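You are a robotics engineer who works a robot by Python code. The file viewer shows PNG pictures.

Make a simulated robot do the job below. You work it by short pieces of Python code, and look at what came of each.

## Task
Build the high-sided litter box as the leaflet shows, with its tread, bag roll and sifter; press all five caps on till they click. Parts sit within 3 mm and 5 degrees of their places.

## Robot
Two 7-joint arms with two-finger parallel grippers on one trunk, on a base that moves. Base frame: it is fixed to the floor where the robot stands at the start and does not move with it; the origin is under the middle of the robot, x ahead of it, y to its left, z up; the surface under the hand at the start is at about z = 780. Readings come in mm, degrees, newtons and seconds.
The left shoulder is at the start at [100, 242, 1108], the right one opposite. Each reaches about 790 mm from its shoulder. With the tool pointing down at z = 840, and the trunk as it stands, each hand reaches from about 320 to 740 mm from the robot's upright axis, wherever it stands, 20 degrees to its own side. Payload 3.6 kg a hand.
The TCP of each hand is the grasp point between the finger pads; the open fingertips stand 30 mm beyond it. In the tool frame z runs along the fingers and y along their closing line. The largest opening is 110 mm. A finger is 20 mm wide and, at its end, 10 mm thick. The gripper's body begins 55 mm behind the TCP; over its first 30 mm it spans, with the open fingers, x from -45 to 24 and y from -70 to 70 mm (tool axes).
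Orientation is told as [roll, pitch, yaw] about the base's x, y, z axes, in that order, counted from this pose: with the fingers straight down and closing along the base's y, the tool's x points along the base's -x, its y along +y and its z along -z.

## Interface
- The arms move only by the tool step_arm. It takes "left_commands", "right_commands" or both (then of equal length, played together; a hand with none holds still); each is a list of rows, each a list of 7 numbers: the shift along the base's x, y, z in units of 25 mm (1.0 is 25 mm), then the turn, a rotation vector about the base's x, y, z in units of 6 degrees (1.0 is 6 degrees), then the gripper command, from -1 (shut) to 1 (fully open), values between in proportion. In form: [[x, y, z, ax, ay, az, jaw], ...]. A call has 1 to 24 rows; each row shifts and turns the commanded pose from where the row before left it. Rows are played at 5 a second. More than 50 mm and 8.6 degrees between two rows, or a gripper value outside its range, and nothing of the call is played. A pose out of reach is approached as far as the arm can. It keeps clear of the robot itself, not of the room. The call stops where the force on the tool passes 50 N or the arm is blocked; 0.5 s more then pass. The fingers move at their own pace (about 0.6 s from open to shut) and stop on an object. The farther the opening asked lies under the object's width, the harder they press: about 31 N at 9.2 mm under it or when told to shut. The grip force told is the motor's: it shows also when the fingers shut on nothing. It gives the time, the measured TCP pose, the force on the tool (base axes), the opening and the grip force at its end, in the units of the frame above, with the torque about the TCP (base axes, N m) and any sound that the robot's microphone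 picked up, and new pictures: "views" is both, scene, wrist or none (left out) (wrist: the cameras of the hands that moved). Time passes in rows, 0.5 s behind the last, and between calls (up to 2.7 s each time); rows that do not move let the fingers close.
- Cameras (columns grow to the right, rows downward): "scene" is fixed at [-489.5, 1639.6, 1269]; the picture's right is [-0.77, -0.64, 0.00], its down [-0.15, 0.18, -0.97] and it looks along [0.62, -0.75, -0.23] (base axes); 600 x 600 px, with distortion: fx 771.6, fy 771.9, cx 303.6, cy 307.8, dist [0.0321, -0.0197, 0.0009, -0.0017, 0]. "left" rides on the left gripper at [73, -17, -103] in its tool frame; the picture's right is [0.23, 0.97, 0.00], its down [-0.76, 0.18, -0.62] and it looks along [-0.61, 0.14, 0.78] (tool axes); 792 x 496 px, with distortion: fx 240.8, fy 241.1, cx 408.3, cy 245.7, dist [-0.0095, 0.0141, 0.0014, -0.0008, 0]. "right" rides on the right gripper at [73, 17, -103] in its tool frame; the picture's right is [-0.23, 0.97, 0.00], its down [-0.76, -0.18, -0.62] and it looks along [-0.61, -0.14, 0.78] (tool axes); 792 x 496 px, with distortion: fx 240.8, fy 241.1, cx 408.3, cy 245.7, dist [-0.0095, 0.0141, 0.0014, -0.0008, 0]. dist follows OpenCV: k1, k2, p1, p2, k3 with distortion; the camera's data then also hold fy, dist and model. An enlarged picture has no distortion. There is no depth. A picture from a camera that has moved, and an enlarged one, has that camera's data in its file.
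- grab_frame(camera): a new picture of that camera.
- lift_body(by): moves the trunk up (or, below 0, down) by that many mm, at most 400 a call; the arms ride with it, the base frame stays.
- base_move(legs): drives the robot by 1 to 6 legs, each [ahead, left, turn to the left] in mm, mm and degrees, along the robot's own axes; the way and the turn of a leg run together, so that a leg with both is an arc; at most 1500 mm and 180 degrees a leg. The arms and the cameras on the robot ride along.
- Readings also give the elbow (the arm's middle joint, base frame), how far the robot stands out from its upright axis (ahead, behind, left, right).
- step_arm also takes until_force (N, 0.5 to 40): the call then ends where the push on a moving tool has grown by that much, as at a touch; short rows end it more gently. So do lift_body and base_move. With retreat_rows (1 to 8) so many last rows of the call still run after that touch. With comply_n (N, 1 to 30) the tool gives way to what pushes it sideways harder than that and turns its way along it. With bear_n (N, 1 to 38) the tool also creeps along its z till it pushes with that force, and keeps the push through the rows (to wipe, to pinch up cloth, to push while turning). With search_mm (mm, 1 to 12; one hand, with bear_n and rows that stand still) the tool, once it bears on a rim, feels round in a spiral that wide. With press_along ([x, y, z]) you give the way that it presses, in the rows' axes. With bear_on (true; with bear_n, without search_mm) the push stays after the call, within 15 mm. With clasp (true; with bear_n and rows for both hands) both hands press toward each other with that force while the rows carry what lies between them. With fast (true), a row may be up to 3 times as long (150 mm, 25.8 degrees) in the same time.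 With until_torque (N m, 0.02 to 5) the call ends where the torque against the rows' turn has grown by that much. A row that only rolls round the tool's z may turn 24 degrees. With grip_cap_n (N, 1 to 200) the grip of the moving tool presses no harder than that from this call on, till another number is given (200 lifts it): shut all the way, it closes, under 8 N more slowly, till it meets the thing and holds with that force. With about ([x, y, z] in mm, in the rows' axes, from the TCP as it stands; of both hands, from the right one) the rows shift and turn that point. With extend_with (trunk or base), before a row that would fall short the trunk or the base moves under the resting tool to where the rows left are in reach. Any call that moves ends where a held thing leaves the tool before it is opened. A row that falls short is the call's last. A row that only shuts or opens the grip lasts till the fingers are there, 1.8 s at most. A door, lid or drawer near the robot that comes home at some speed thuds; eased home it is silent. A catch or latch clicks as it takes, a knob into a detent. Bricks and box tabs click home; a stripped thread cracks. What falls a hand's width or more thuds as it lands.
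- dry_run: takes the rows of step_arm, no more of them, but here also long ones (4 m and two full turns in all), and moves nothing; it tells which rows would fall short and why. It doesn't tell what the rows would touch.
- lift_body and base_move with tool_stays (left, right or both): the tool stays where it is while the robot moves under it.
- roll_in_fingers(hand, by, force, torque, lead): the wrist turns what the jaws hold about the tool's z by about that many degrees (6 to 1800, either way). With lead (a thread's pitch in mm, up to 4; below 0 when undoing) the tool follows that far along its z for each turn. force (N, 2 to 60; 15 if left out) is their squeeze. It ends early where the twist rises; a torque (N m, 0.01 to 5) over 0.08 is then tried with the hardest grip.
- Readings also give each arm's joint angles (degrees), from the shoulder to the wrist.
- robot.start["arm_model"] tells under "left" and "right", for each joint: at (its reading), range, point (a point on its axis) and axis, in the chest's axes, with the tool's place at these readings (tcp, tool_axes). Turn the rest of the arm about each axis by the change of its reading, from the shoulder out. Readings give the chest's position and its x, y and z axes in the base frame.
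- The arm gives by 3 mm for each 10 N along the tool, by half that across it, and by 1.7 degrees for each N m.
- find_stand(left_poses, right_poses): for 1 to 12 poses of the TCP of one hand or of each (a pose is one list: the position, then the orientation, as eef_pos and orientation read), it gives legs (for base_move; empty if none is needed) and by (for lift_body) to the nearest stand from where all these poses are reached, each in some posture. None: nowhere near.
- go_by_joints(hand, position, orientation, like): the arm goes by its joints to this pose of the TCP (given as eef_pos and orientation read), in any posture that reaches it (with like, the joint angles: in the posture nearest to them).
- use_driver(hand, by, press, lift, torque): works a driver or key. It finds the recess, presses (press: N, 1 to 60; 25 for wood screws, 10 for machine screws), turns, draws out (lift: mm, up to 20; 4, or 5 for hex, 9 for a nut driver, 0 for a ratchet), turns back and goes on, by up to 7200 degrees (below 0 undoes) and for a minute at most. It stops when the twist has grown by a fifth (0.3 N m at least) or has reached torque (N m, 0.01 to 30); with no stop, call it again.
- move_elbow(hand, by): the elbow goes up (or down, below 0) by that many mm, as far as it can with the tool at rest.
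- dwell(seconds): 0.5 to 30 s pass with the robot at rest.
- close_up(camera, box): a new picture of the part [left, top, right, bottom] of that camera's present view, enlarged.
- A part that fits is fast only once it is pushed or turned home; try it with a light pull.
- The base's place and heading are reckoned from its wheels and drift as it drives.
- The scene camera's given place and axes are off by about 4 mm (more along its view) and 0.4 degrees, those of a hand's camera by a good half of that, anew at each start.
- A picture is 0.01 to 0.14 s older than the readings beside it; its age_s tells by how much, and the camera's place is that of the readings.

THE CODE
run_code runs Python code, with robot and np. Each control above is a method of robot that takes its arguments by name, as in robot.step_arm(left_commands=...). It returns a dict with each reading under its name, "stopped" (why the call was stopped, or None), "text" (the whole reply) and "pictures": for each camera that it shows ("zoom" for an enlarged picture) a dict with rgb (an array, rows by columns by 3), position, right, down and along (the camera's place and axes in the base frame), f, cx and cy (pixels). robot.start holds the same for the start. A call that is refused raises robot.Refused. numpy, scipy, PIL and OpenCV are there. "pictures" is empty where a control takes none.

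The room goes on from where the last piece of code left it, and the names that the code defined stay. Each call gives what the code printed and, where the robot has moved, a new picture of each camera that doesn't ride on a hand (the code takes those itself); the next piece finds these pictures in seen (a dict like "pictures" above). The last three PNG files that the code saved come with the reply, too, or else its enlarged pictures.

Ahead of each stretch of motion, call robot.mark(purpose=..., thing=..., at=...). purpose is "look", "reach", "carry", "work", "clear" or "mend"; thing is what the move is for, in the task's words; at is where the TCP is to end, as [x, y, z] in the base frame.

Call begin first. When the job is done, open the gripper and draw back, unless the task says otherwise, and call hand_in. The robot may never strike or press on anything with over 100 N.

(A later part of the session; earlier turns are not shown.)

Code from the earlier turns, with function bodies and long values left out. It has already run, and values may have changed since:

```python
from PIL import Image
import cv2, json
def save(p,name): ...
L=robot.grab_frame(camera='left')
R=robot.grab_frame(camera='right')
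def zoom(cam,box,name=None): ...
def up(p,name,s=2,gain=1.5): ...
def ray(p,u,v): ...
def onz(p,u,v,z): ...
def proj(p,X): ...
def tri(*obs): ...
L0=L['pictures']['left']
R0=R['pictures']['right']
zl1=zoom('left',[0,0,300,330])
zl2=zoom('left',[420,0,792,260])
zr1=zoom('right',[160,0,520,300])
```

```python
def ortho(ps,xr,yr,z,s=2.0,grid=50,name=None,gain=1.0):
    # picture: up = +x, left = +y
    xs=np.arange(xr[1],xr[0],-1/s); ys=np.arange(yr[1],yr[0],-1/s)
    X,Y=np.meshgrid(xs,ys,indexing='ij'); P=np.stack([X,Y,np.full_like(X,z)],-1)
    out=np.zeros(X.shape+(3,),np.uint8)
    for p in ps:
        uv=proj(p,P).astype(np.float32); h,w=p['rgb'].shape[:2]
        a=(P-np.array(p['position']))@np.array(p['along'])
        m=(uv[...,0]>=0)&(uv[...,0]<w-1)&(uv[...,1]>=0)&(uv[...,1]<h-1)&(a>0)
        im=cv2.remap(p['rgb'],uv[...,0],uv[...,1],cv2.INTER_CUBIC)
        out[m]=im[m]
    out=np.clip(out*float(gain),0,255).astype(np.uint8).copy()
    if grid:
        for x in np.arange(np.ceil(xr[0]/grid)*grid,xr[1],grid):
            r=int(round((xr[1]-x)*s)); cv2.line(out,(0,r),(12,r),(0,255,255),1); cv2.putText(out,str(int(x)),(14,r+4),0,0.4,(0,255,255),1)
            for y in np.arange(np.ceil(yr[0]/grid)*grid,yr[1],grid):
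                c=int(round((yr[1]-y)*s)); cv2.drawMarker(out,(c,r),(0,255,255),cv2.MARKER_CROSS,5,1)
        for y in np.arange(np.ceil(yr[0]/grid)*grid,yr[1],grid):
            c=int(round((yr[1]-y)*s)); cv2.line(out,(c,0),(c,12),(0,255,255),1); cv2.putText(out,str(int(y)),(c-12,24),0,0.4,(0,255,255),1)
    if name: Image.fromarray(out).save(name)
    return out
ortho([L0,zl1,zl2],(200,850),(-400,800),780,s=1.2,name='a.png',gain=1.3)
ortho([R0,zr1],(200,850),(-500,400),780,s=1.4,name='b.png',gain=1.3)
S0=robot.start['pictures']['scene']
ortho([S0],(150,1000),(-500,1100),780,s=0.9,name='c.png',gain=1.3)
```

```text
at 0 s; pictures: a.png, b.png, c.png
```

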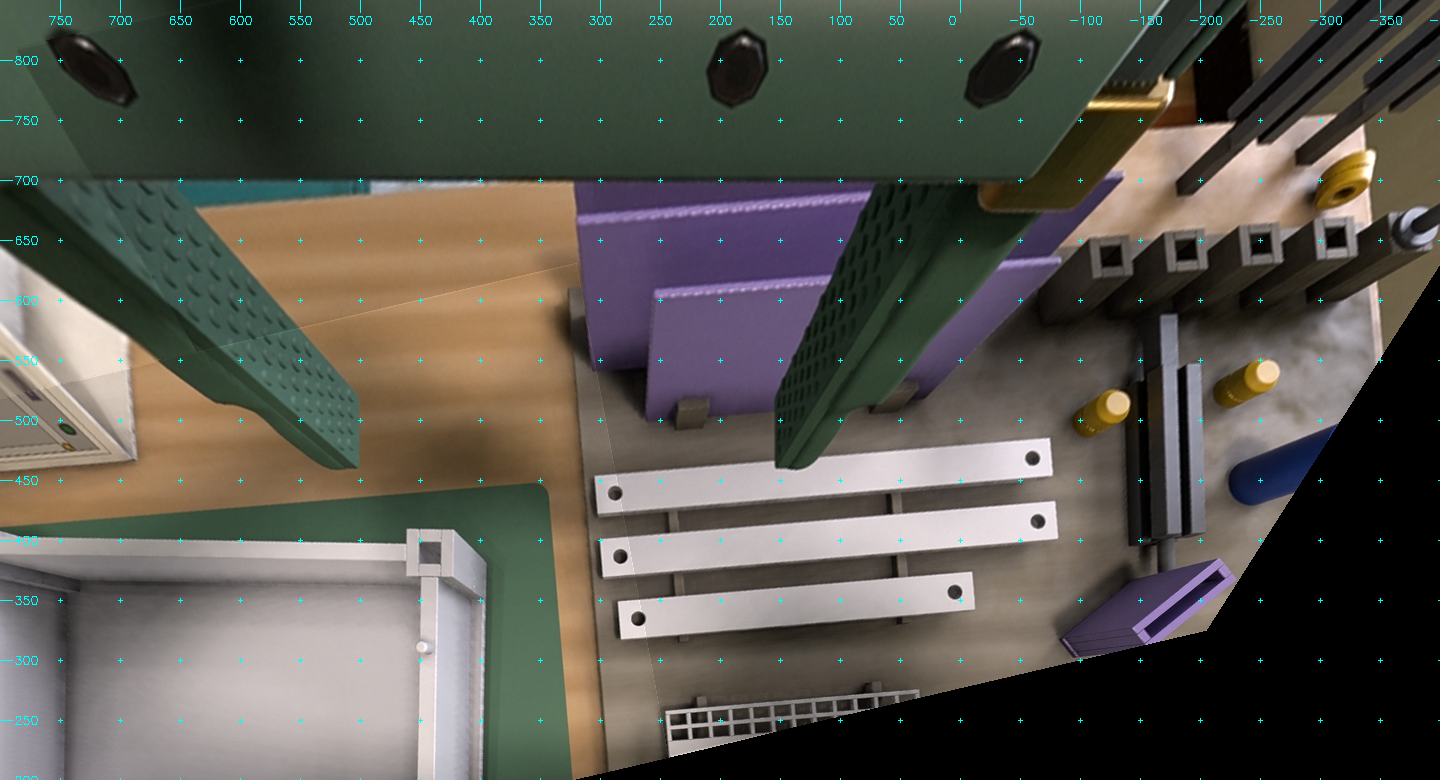

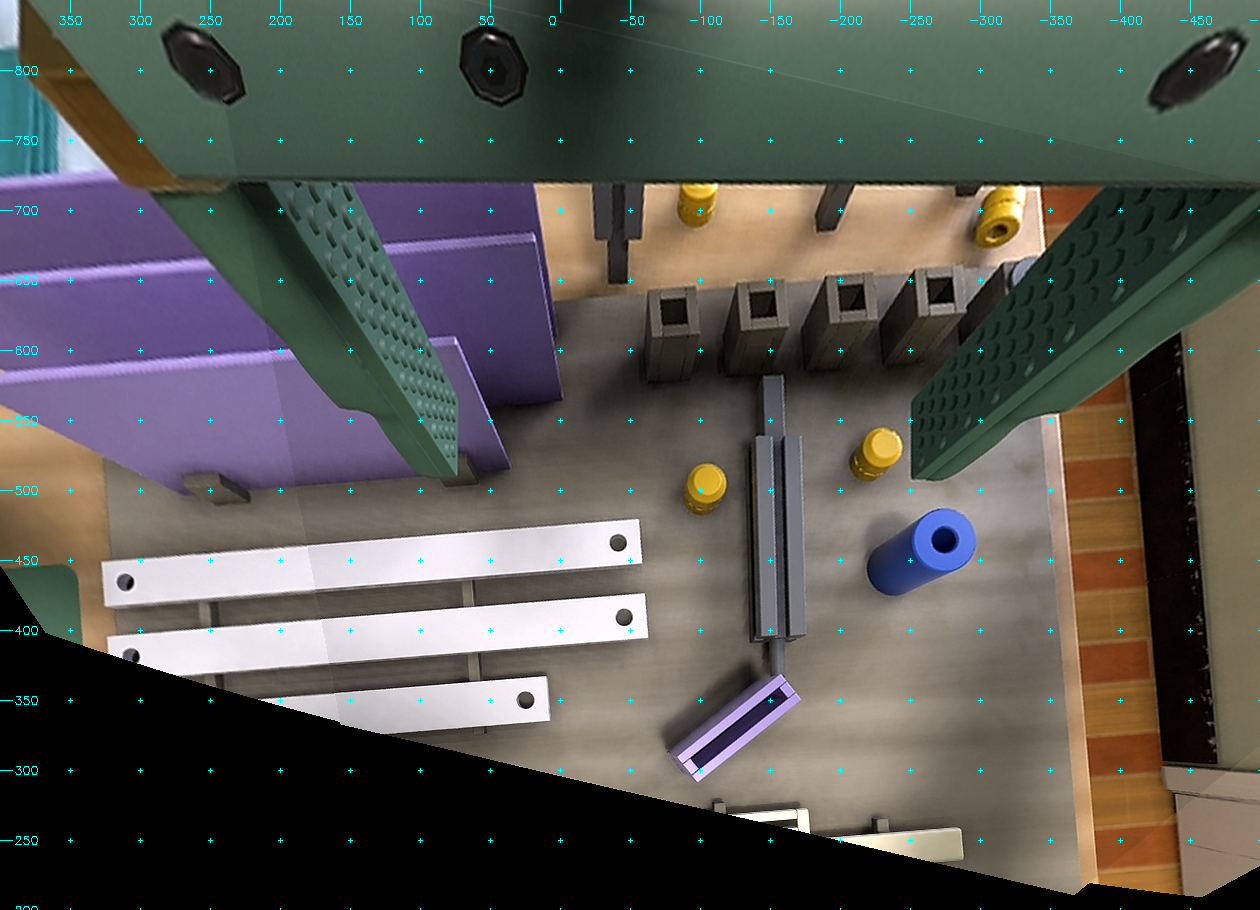

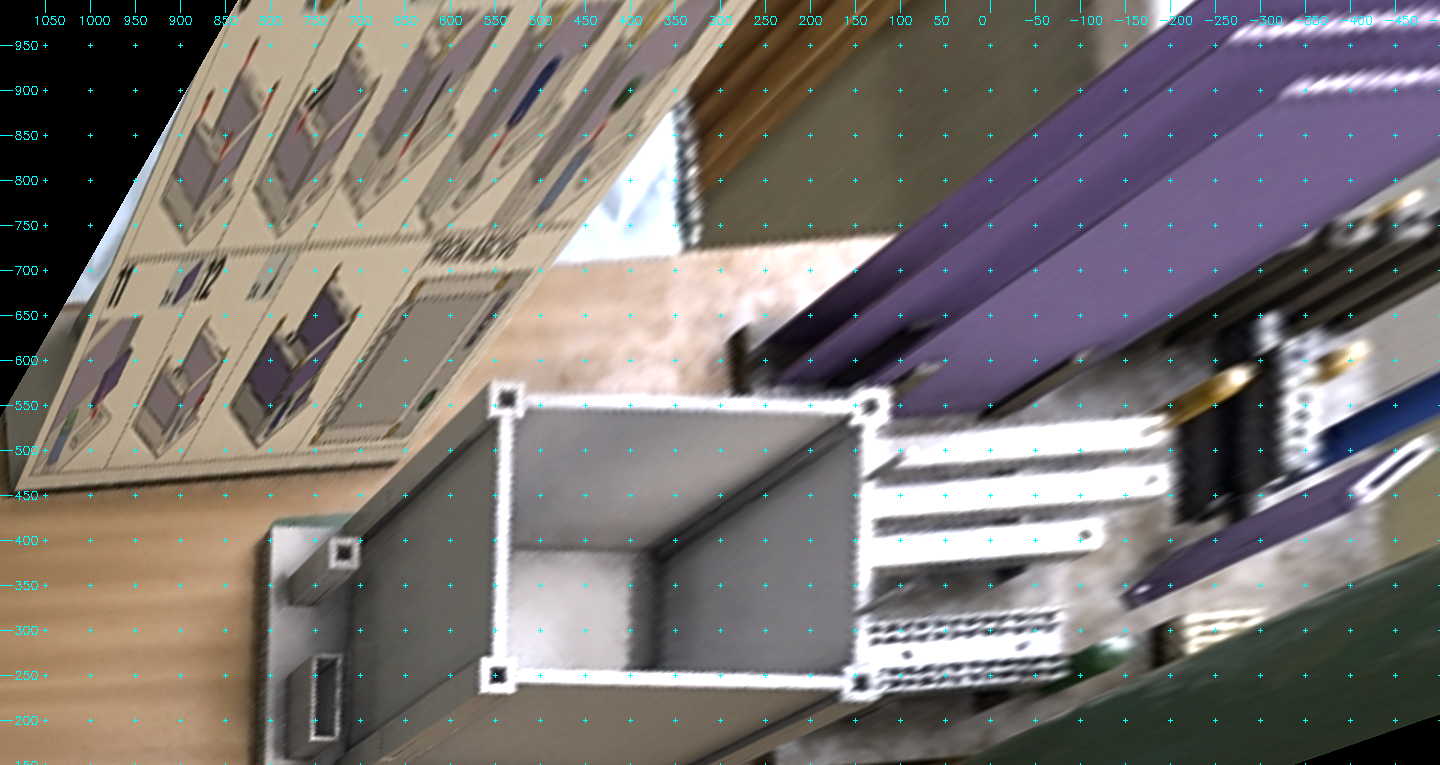

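```python
def look(cam,X,half,ref=None):
    p=ref if ref is not None else robot.grab_frame(camera=cam)['pictures'][cam]
    c=proj(p,X); d=(np.asarray(X,float)-p['position'])@p['along']
    h=half*p['f']/d; H,W=p['rgb'].shape[:2]; w=h*W/H
    w=min(w,W/2);h=min(h,H/2)
    u=np.clip(c[0],w,W-w); v=np.clip(c[1],h,H-h)
    return robot.close_up(camera=cam,box=[float(u-w),float(v-h),float(u+w),float(v+h)])['pictures']['zoom']
def show(p,name,s=1.5,gain=1.2,lines=None,pts=None,gamma=1.0):
    im=np.clip(255*(p['rgb']/255.)**gamma*gain,0,255).astype(np.uint8)
    im=cv2.resize(im,None,fx=s,fy=s,interpolation=cv2.INTER_CUBIC)
    if lines is not None:
        for a,b in lines:
            q=(proj(p,np.array([a,b]))+0.5)*s-0.5
            if np.all(np.abs(q)<1e4): cv2.line(im,tuple(np.round(q[0]*16).astype(int)),tuple(np.round(q[1]*16).astype(int)),(255,0,0),1,cv2.LINE_AA,4)
    if pts is not None:
        for a in pts:
            q=(proj(p,np.array(a))+0.5)*s-0.5
            cv2.drawMarker(im,tuple(np.round(q).astype(int)),(0,255,0),cv2.MARKER_CROSS,9,1)
    Image.fromarray(im).save(name)
zA=zoom('left',[0,150,200,330]); show(zA,'a.png',2,1.3,gamma=0.8)
zB=zoom('right',[300,200,470,300]); show(zB,'b.png',2,1.2,gamma=0.8)
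zC=zoom('scene',[355,215,455,315]); show(zC,'c.png',2,1.2,gamma=0.8)
```

```text
at 0 s; pictures: a.png, b.png, c.png
```

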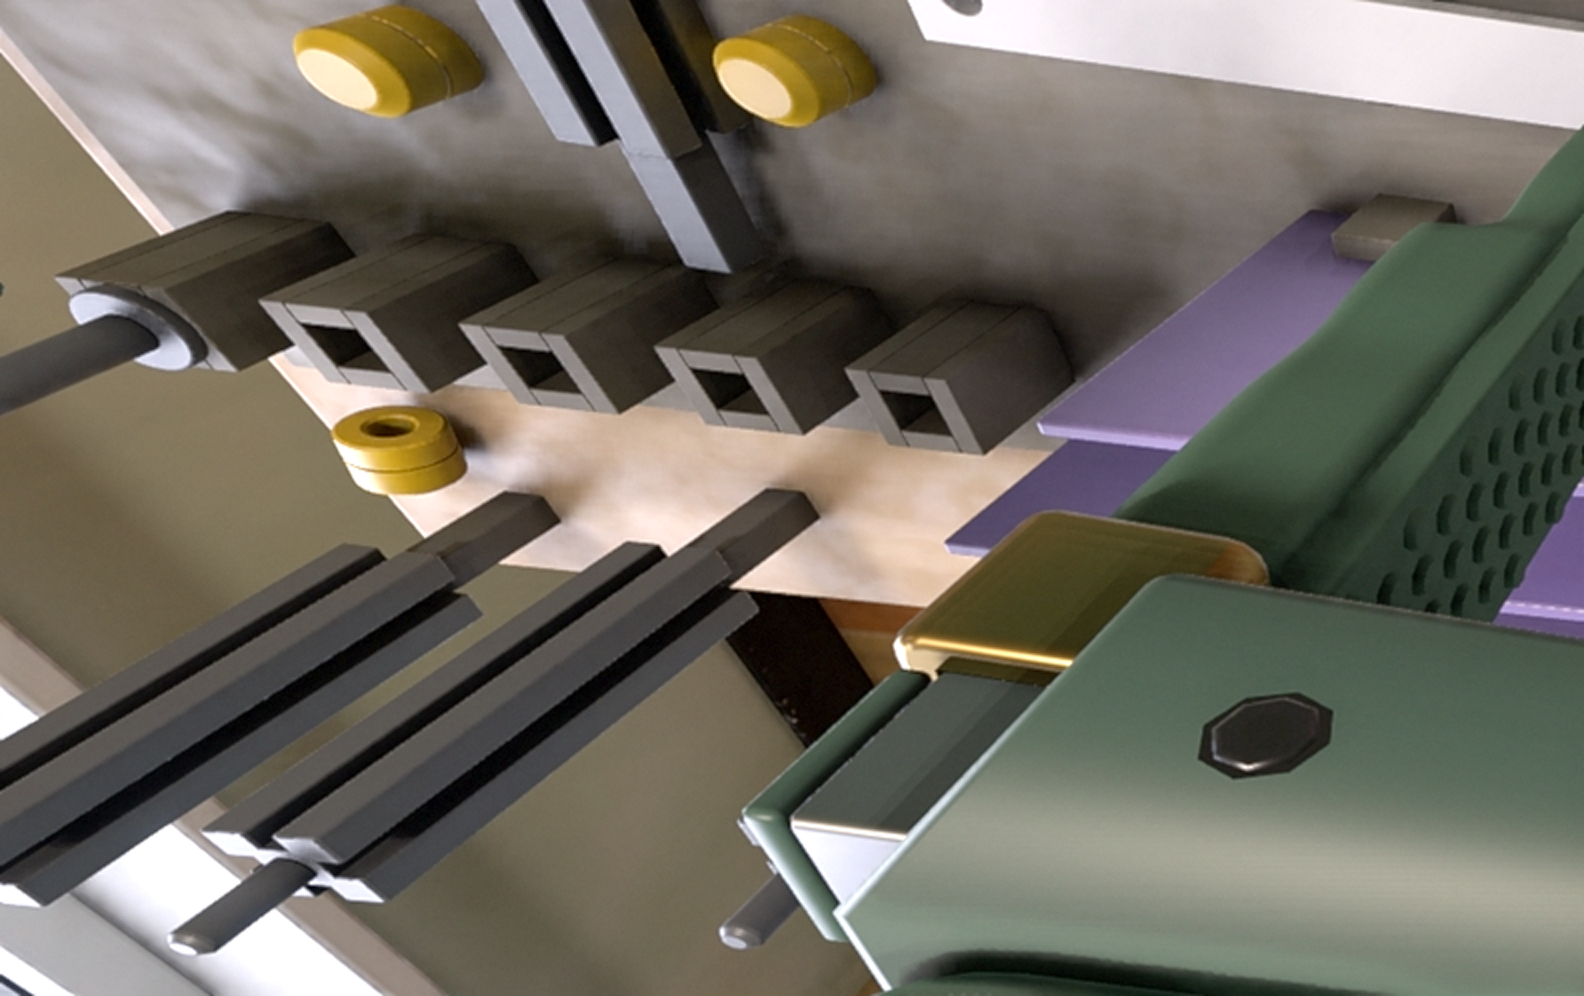

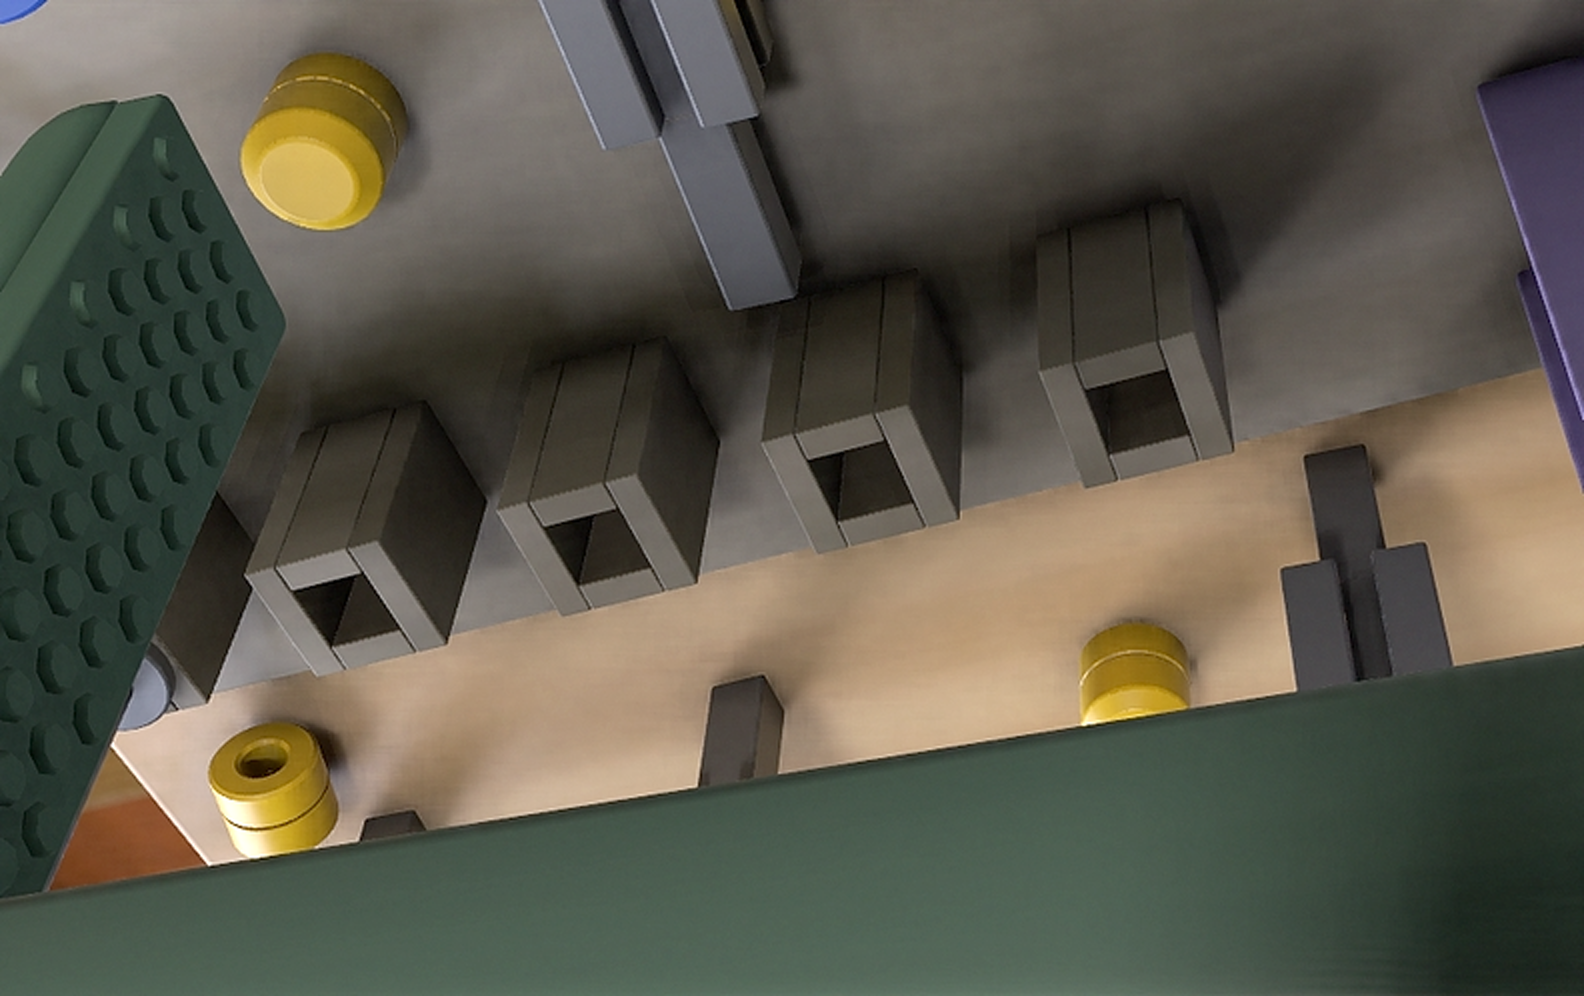

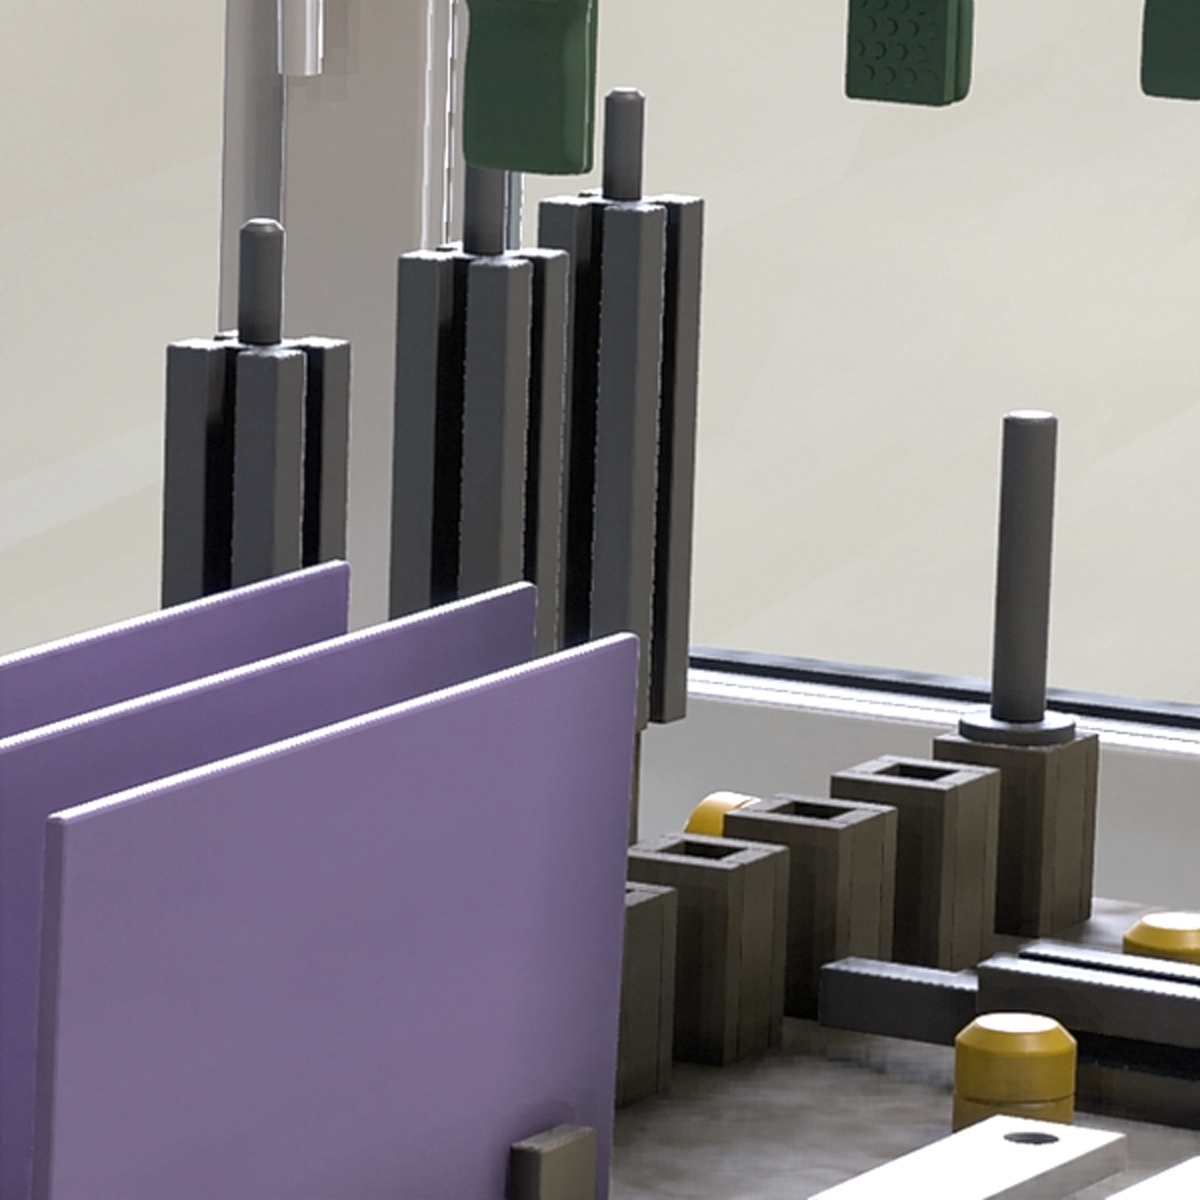

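```python
def o(p,u,v,s=2): return (p,(u+.5)/s-.5,(v+.5)/s-.5)
print('rack1 hole',tri(o(zA,913,410),o(zB,1137,413)))
print('rack2 hole',tri(o(zA,728,390),o(zB,862,482),o(zC,707,850)))
print('rack3 hole',tri(o(zA,540,368),o(zB,598,547),o(zC,808,807)))
print('rack4 hole',tri(o(zA,343,345),o(zB,347,610),o(zC,915,770)))
print('  LR only',tri(o(zA,343,345),o(zB,347,610)))
print('cap A top',tri(o(zA,755,86),o(zC,1016,1023)))
print('cap B top',tri(o(zA,338,80),o(zB,308,181),o(zC,1180,921)))
print('post1 pin',tri(o(zA,738,938),o(zC,262,221)))
print('post2 foot corner',tri(o(zA,803,491),o(zB,764,676)))
print('post3 foot corner',tri(o(zA,541,494),o(zB,414,812)))
print('lying cap hole',tri(o(zA,390,427),o(zB,262,762)))
print('lying post tenon end',tri(o(zA,733,272),o(zB,795,298)),tri(o(zA,686,266),o(zB,730,309)))
for nm,(u,v) in dict(p2pin=(485,137),p3pin=(625,90)).items(): print(nm,[onz(*o(zC,u,v),z) for z in (985,990,995)])
print('post2 pin',tri(o(zA,187,942),o(zC,487,137)))
```

```text
rack1 hole (array([589.4, -75.7, 831.6]), [0.0, 0.0])
rack2 hole (array([ 582.4, -124.5,  844.2]), [6.7, 2.7, 5.1])
rack3 hole (array([ 586.7, -177. ,  844.6]), [6.8, 2.8, 4.6])
rack4 hole (array([ 590.1, -229.6,  845.2]), [6.7, 2.5, 5.0])
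  LR only (array([ 604.3, -241.7,  829.8]), [0.5, 0.5])
cap A top (array([480.5, -85.9, 827.7]), [4.8, 4.8])
cap B top (array([ 509.5, -208.4,  823.7]), [6.9, 1.9, 6.4])
post1 pin (array([626.4, -15.3, 995.3]), [0.6, 0.6])
post2 foot corner (array([ 690.1, -184.4,  776.1]), [0.6, 0.6])
post3 foot corner (array([ 716.6, -285.9,  774.9]), [0.3, 0.3])
lying cap hole (array([ 681.2, -308.1,  786.2]), [0.8, 0.8])
lying post tenon end (array([ 566.7, -137.7,  806. ]), [0.5, 0.5]) (array([ 566.7, -150.7,  806.5]), [1.1, 1.1])
p2pin [array([ 711.97, -235.64,  985.  ]), array([ 690.82, -202.62,  990.  ]), array([ 669.67, -169.61,  995.  ])]
p3pin [array([ 734.93, -335.02,  985.  ]), array([ 713.38, -300.25,  990.  ]), array([ 691.82, -265.49,  995.  ])]
post2 pin (array([ 650.5, -140.6,  999.4]), [0.1, 0.1])
at 0 s; pictures: none, as the robot has not moved
```

```python
import time, os
print(os.cpu_count())
zD=zoom('scene',[385,150,495,260]); show(zD,'a.png',2,1.3,gamma=0.7)
zE=zoom('left',[440,100,572,200]); show(zE,'b.png',2,1.1)
zF=zoom('left',[600,150,732,250]); show(zF,'c.png',2,1.1)
```

```text
2
at 0 s; pictures: a.png, b.png, c.png
```

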